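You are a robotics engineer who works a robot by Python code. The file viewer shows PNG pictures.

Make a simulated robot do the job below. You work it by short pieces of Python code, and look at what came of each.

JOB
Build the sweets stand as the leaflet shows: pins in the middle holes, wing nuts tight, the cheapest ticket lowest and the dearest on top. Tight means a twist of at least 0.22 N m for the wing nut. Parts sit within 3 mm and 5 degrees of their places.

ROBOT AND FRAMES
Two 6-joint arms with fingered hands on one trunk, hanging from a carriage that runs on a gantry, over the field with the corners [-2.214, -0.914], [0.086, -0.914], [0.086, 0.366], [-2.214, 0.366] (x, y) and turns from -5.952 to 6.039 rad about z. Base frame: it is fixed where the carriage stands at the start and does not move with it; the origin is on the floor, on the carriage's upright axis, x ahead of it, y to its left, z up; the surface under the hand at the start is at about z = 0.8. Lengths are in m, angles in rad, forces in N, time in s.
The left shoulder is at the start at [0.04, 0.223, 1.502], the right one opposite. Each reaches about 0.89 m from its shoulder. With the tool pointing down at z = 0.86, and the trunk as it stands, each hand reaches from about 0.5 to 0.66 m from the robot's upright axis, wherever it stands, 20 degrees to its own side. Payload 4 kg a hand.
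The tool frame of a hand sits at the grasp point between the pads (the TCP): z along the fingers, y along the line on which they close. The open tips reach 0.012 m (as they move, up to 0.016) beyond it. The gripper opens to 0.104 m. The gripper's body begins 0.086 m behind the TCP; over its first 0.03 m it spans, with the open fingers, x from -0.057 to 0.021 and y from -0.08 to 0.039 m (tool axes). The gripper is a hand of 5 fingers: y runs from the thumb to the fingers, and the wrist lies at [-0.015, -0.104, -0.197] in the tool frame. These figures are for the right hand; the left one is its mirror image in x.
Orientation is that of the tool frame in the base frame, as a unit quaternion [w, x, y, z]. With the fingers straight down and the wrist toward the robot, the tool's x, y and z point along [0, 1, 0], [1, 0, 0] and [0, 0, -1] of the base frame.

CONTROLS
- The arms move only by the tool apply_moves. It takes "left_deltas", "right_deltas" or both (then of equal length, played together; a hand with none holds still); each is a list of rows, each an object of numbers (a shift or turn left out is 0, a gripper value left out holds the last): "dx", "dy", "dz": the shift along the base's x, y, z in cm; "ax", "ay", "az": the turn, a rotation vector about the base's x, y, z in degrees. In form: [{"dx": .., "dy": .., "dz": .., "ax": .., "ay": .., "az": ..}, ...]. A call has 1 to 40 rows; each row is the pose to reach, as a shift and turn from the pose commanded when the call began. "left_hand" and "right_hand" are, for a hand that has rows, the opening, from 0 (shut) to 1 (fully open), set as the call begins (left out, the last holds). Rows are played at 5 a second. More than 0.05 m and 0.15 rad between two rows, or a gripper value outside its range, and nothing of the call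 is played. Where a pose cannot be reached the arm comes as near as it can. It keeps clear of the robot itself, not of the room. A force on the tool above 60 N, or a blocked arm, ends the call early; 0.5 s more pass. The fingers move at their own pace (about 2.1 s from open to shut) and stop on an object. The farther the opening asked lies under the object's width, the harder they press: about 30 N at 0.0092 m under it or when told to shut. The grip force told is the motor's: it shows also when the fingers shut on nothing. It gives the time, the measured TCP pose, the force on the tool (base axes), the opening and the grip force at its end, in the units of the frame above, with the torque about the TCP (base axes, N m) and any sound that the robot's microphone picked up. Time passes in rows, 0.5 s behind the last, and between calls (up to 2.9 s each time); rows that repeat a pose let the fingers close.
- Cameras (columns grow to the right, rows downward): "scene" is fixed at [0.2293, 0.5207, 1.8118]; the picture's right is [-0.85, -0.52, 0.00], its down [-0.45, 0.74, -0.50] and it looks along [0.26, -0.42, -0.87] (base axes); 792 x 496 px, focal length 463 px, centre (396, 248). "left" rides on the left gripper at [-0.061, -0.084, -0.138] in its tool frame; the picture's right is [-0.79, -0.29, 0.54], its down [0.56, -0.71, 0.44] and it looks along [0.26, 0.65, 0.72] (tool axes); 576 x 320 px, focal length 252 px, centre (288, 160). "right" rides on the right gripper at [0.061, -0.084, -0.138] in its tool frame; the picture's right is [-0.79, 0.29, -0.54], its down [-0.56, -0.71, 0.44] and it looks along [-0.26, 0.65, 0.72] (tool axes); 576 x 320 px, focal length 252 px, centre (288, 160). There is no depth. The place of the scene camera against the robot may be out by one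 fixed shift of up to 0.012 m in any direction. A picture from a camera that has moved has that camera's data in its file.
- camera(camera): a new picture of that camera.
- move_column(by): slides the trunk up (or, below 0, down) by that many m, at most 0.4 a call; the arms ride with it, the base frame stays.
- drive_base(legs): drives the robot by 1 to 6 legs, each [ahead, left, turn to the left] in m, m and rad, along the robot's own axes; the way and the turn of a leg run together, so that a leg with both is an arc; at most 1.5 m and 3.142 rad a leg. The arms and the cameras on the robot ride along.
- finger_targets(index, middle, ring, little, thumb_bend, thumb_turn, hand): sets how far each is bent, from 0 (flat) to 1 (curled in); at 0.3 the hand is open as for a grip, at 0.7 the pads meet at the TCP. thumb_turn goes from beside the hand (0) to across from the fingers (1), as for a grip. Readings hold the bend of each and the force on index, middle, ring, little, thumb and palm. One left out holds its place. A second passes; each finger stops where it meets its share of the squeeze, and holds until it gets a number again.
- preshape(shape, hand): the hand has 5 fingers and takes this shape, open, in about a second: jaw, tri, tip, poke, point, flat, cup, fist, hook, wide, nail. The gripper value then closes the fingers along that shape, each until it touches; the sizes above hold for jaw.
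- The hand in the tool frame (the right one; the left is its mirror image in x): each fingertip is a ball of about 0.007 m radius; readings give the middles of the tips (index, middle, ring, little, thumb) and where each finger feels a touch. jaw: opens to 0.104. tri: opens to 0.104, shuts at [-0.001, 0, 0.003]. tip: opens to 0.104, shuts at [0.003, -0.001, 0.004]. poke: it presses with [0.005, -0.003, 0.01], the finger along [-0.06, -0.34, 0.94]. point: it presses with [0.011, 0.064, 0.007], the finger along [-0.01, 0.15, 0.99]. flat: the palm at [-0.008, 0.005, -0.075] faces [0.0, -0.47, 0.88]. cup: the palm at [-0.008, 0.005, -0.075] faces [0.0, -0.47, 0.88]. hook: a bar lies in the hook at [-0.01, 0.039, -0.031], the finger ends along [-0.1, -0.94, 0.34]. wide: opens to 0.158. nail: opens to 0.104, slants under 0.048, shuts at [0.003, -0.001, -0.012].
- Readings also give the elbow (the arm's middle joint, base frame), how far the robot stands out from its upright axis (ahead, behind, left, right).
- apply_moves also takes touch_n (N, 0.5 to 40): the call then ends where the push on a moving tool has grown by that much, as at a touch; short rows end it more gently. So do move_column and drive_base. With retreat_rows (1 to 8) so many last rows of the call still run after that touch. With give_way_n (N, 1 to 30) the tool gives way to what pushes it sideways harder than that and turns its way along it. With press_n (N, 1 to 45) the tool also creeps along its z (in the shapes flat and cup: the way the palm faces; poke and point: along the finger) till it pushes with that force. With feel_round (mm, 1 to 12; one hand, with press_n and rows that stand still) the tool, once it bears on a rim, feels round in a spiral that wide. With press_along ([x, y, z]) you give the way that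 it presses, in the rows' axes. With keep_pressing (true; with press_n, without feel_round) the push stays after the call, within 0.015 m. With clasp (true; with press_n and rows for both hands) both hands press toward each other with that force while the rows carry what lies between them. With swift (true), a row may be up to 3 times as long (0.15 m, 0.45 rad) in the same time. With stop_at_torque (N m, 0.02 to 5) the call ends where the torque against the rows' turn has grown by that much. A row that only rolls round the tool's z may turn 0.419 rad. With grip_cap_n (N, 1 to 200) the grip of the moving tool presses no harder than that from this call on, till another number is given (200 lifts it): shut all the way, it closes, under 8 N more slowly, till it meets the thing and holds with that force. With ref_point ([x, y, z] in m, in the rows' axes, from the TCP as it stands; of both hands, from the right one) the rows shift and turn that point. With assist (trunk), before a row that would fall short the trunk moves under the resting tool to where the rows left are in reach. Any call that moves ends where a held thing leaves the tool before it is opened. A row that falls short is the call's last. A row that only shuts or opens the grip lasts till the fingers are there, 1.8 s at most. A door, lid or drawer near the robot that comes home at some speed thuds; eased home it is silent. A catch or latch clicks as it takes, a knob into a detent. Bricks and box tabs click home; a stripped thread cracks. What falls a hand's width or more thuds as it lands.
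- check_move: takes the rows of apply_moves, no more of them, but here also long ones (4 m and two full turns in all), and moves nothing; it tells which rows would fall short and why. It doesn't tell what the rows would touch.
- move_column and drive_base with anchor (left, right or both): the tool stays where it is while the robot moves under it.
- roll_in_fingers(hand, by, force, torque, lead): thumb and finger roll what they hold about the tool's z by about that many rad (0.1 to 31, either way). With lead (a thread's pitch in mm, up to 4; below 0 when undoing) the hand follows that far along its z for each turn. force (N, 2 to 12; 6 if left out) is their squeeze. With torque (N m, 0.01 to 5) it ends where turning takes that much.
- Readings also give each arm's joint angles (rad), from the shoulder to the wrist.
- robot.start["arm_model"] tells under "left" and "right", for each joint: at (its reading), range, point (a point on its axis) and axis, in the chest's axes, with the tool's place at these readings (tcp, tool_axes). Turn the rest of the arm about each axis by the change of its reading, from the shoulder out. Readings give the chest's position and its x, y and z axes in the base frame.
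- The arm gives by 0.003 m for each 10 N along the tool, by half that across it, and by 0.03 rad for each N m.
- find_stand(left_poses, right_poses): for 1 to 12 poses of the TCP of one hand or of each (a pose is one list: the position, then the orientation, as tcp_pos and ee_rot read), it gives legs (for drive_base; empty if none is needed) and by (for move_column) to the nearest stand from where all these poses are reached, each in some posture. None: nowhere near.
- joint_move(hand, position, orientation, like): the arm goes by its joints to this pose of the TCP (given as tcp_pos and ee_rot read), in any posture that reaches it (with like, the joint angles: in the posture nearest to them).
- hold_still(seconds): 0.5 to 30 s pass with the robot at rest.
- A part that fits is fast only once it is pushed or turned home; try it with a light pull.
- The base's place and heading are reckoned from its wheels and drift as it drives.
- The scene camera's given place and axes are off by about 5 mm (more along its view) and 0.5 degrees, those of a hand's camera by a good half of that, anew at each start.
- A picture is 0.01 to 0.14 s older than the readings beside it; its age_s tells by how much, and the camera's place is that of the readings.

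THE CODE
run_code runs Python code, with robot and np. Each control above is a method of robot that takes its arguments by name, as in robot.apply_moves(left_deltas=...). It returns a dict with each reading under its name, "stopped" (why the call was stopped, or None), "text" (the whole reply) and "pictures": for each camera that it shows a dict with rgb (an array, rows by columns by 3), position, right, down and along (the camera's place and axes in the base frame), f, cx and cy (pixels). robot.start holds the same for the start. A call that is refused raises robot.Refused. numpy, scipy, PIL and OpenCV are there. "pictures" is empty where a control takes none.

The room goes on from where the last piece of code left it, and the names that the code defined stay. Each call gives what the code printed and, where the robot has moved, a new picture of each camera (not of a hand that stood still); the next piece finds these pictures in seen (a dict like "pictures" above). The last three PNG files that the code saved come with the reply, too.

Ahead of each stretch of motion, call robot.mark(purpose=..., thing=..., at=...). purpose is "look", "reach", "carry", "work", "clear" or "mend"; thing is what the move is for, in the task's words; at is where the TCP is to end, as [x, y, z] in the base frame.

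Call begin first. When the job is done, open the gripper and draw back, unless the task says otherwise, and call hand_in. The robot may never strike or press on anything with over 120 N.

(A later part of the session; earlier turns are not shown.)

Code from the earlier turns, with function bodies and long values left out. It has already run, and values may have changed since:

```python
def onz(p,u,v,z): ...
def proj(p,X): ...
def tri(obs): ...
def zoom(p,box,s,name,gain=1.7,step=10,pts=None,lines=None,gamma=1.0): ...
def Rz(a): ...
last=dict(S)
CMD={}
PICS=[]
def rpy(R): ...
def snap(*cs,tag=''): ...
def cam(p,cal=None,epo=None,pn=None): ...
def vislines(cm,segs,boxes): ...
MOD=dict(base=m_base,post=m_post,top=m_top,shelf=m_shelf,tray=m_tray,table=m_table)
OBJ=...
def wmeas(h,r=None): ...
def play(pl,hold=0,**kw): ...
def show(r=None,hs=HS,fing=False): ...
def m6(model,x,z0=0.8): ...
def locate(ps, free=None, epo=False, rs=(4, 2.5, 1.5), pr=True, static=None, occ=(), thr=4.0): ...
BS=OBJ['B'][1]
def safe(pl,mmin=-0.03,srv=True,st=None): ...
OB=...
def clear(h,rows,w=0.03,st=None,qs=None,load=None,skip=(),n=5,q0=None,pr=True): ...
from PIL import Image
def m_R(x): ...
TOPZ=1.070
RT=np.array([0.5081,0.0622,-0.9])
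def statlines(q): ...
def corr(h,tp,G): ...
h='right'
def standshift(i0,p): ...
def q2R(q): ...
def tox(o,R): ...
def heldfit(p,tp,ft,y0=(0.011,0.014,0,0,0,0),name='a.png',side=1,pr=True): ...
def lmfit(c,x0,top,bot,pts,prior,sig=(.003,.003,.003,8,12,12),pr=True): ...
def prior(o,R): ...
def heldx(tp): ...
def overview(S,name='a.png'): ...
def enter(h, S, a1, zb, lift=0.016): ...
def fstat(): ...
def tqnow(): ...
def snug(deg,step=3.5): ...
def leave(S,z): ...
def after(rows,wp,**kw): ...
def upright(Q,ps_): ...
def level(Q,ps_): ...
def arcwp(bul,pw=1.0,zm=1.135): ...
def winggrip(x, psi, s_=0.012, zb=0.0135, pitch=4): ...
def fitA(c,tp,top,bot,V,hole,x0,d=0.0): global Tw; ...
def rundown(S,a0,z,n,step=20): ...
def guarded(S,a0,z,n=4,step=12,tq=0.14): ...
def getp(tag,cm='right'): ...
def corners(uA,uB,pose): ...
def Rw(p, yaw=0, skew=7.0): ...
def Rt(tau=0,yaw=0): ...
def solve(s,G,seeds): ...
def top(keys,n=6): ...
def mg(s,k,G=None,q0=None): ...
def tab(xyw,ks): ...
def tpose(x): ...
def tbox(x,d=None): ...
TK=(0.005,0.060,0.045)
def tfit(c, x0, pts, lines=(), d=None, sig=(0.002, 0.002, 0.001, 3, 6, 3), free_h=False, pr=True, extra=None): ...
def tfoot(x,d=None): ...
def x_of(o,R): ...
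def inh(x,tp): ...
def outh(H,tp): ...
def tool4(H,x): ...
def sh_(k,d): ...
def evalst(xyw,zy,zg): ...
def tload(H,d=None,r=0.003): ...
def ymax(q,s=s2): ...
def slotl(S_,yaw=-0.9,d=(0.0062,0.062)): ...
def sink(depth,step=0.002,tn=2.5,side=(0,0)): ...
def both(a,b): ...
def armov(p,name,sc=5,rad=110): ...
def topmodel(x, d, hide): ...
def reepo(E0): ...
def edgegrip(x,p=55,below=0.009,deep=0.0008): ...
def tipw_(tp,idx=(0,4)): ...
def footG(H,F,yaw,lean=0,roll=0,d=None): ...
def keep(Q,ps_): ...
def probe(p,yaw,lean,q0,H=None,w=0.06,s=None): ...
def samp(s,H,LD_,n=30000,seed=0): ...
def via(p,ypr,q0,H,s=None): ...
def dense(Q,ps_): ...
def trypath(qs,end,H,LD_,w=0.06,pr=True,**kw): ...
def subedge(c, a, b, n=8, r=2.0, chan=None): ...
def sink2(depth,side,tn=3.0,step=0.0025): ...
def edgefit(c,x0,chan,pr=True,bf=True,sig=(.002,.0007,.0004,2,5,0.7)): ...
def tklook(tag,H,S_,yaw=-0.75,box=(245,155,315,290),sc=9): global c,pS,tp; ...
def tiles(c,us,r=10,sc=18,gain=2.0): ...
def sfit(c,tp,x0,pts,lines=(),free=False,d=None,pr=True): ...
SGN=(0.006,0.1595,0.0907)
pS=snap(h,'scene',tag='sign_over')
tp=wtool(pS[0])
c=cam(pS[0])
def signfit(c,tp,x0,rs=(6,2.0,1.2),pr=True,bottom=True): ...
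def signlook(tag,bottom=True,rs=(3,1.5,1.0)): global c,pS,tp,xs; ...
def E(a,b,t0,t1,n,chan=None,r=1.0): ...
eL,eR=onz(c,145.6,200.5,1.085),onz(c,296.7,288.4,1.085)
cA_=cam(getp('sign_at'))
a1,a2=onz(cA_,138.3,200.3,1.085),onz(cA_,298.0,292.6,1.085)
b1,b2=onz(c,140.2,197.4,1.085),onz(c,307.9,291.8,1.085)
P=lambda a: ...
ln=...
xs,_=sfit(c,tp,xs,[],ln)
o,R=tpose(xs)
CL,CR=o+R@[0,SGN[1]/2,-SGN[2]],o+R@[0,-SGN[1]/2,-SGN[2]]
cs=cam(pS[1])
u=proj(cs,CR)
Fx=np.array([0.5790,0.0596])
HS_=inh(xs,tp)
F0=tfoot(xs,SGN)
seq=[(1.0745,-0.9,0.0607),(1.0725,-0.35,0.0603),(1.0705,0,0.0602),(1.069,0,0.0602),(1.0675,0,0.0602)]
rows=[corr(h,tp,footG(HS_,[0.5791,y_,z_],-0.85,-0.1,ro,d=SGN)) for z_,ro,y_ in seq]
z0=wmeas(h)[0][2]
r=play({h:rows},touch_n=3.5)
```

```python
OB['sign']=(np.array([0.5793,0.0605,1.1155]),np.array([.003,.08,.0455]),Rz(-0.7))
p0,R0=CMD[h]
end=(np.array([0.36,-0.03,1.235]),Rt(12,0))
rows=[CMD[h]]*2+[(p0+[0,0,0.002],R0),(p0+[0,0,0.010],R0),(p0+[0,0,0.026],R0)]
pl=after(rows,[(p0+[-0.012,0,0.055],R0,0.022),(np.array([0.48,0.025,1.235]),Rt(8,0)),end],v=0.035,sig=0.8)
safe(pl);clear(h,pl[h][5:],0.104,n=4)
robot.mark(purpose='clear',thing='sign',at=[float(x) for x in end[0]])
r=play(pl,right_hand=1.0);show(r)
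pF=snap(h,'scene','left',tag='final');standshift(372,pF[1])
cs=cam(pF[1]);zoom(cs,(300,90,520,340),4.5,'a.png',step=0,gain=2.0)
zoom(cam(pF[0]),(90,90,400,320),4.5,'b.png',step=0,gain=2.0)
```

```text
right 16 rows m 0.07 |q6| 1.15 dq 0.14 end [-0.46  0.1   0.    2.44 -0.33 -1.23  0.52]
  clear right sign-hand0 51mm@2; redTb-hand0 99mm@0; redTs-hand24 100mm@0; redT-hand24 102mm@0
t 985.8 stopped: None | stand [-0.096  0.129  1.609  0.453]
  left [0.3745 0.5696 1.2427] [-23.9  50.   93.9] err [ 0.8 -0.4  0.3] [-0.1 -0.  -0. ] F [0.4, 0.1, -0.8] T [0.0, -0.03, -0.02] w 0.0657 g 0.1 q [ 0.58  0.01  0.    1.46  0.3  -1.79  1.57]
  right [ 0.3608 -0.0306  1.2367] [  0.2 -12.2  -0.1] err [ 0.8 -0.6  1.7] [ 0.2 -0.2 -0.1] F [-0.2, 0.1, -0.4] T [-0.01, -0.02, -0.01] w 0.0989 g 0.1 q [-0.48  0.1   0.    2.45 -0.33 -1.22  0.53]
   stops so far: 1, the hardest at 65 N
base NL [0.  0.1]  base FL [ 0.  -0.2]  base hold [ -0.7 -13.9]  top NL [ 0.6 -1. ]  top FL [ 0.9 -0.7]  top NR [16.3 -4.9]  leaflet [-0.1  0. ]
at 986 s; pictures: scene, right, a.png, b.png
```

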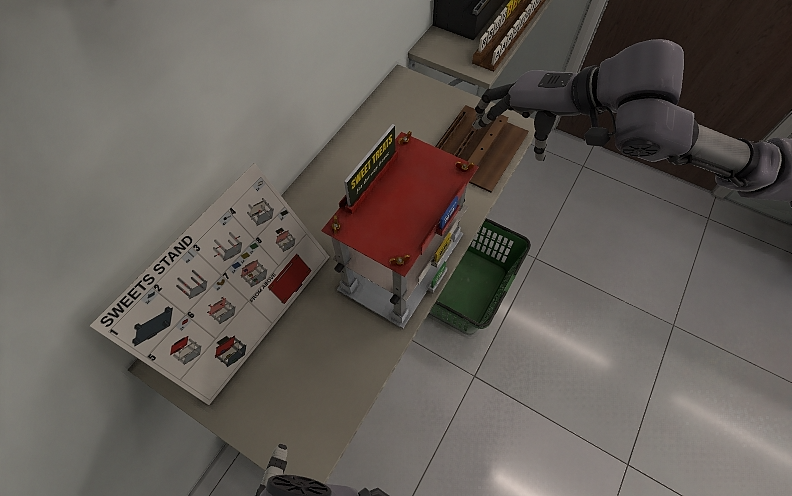

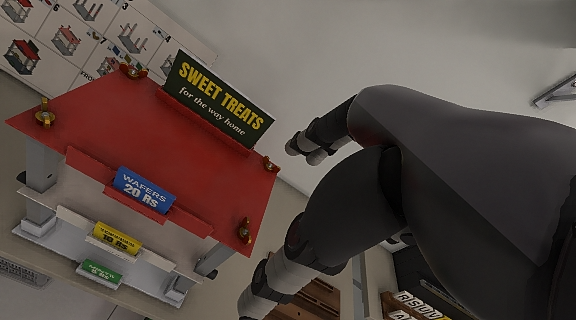

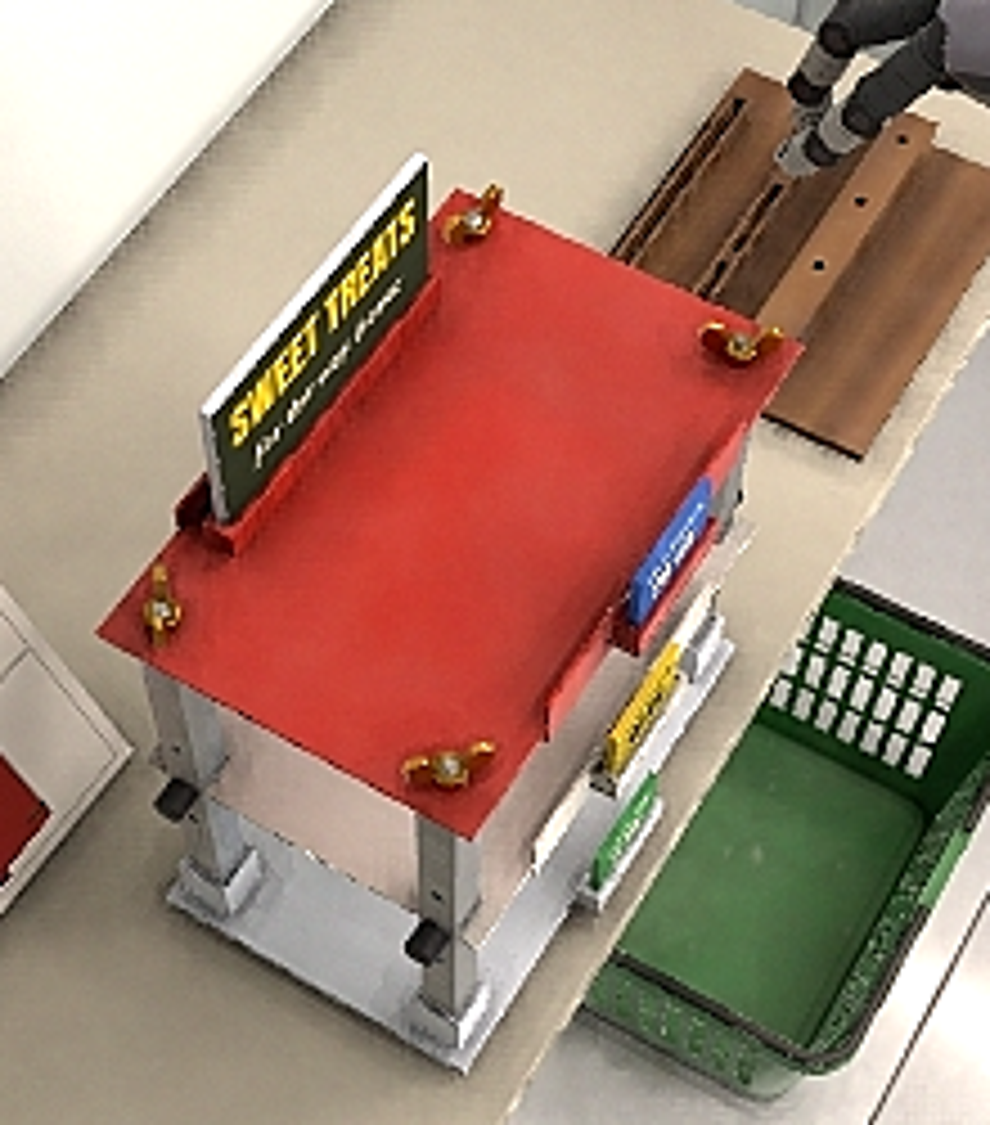

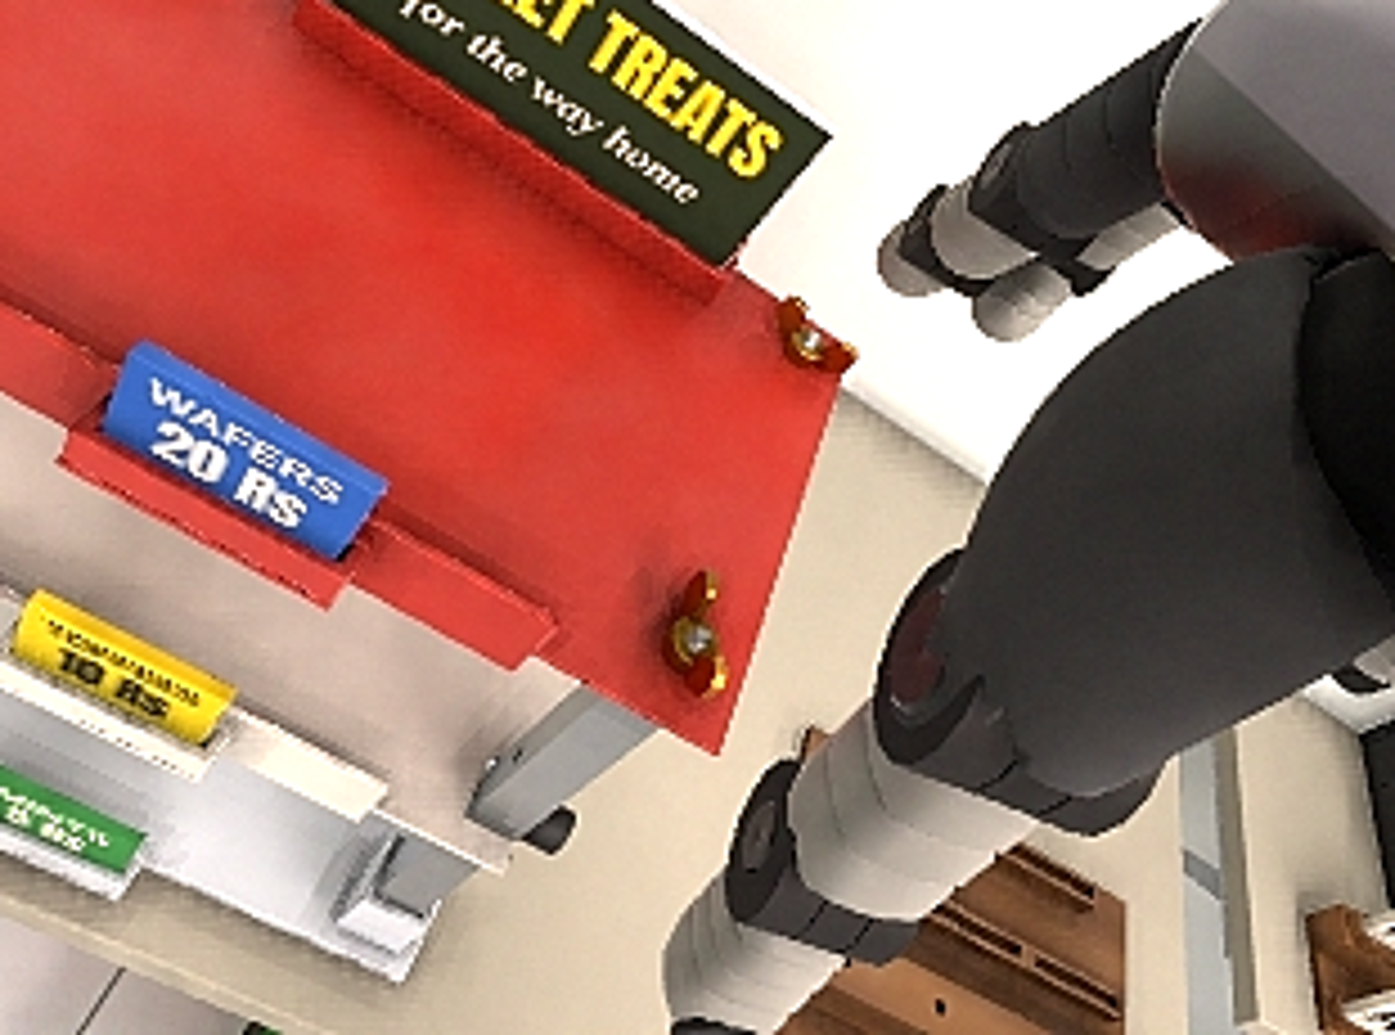

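```python
pR=pF[0]
X=locate([pR],free={'top':(lambda x:m6(m_R,[x[0],x[1],x[2],TOPZ-0.8155+x[3],0,0],0.8155),[*RT,0.0],[.004,.004,1.0,.002]),'shelf':(lambda x:MOD['shelfs'](x,None),list(OBJ['SHs'][1]),[.004,.004,1.0])},static=['B'],rs=(5,3,2,1.5))
print('base',BS)
c=cam(pR)
TKS={'blue':[0.4092,0.0633,1.1105,-1,0,0],'yellow':[0.4078,0.064,0.9825,-0.8,0,0],'green':[0.4082,0.064,0.851,-0.75,0,0]}
Xf=locate([pR,pF[1]],free={'sign':(lambda x:tbox(x,(0.006,0.1595,0.072)),[0.5793,0.0605,1.1605,-0.8,0,0],[.003,.003,.003,1,3,2])},static=['B','TT'],rs=(3,2,1.5))
c=cam(pR)
zoom(c,(0,35,300,320),4.6,'a.png',step=0,gain=2.0,lines=sum([vislines(c,*topmodel(x,TK,0.015)) for x in TKS.values()],[])+vislines(c,*topmodel(Xf['sign'],SGN,0.016))+statlines(pR))
pA_=PICS[451];pN=getp('nuts_done','scene');pE=pF[1];rowsI=[]
for p_ in (pA_,pE):
    cs=cam(p_);rowsI.append(np.hstack([zoom(cs,(u[0]-13,u[1]-13,u[0]+13,u[1]+13),9,None,step=0,gain=2.4) for u in [np.round(proj(cs,np.array(X_))) for X_ in([0.5762,-0.0636,1.08],[0.5805,0.1859,1.08],[0.4392,0.1886,1.08],[0.4392,0.205,0.938],[0.5792,0.203,0.938],[0.4365,-0.061,1.08])]]))
Image.fromarray(np.vstack(rowsI)).save('b.png')
```

```text
top [ 0.5085  0.0624 -0.3924  0.0004] +- [0.0005 0.0004 0.108  0.0006]
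shelf [ 0.5073  0.0629 -0.7436] +- [0.0003 0.0004 0.1078]
epo [0.0043 0.0022 0.0006] r/top:111(0.27) r/shelf:40(0.05) r/B:48(0.31)
base [ 0.5076  0.0627 -0.7484]
sign [ 0.5789  0.0608  1.1566 -0.5927  1.6394  0.217 ] +- [0.0003 0.0004 0.0004 0.2253 0.3497 0.3146]
epo [0.0043 0.0022 0.0006] r/sign:51(0.20) r/B:53(0.30) r/TT:92(0.30) s/sign:62(0.15)
at 986 s; pictures: a.png, b.png
```

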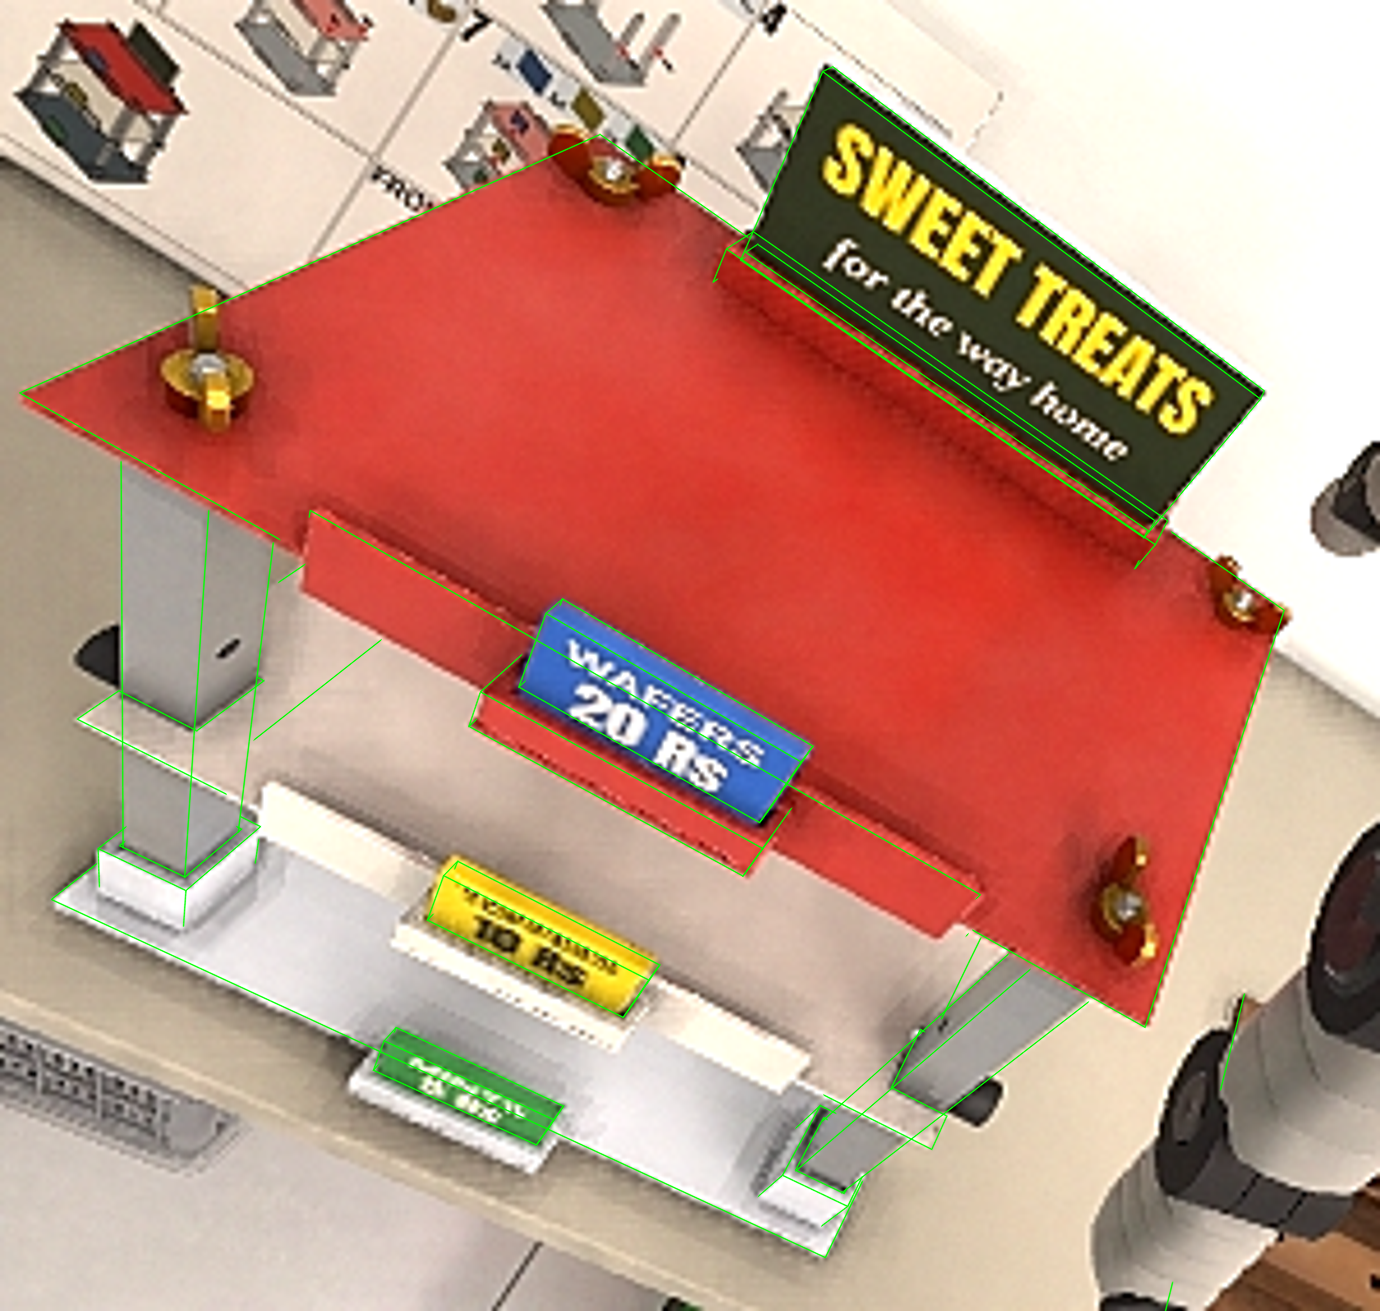

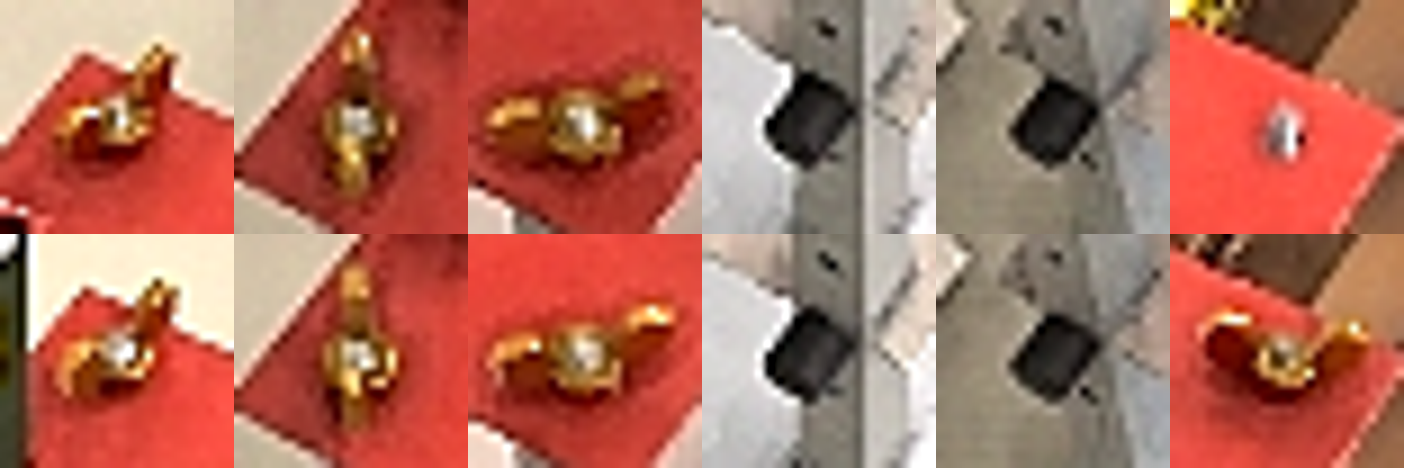

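```python
cs=cam(pE)
x0=[0.5793,0.0605,1.1605,-0.7,0,0]
L=vislines(c,*topmodel(x0,SGN,0.016));Ls=vislines(cs,*topmodel(x0,SGN,0.016))
Image.fromarray(np.hstack([zoom(c,(150,35,290,165),5.5,None,step=20,gain=1.3,lines=L)[:700],zoom(cs,(335,115,405,215),7,None,step=10,gain=1.6,lines=Ls)[:700]])).save('a.png')
for a,b_ in (((180,49.3),(346.7,183.0)),((275,120.5),(395.3,125.3))):
    print(tri([(c,*a),(cs,*b_)]))
print(last['text'].split('\n')[-1])
```

```text
(array([0.5765, 0.1402, 1.1592]), [array([-0.44,  0.12]), array([-0.07, -0.34])])
(array([ 0.5727, -0.0184,  1.1605]), [array([-0.06,  0.01]), array([ 0.  , -0.05])])
stops so far: 1, the hardest at 65 N
at 986 s; pictures: a.png
```

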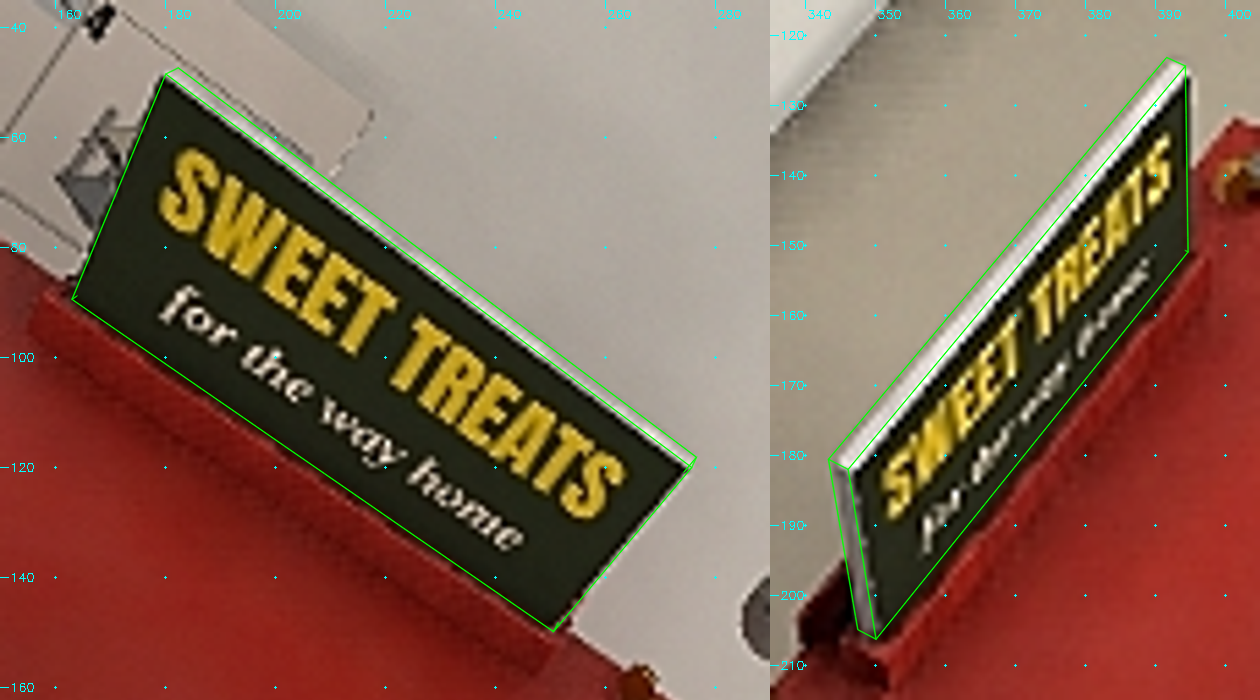

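Request:
hand_in()

```text
Handed in.
```

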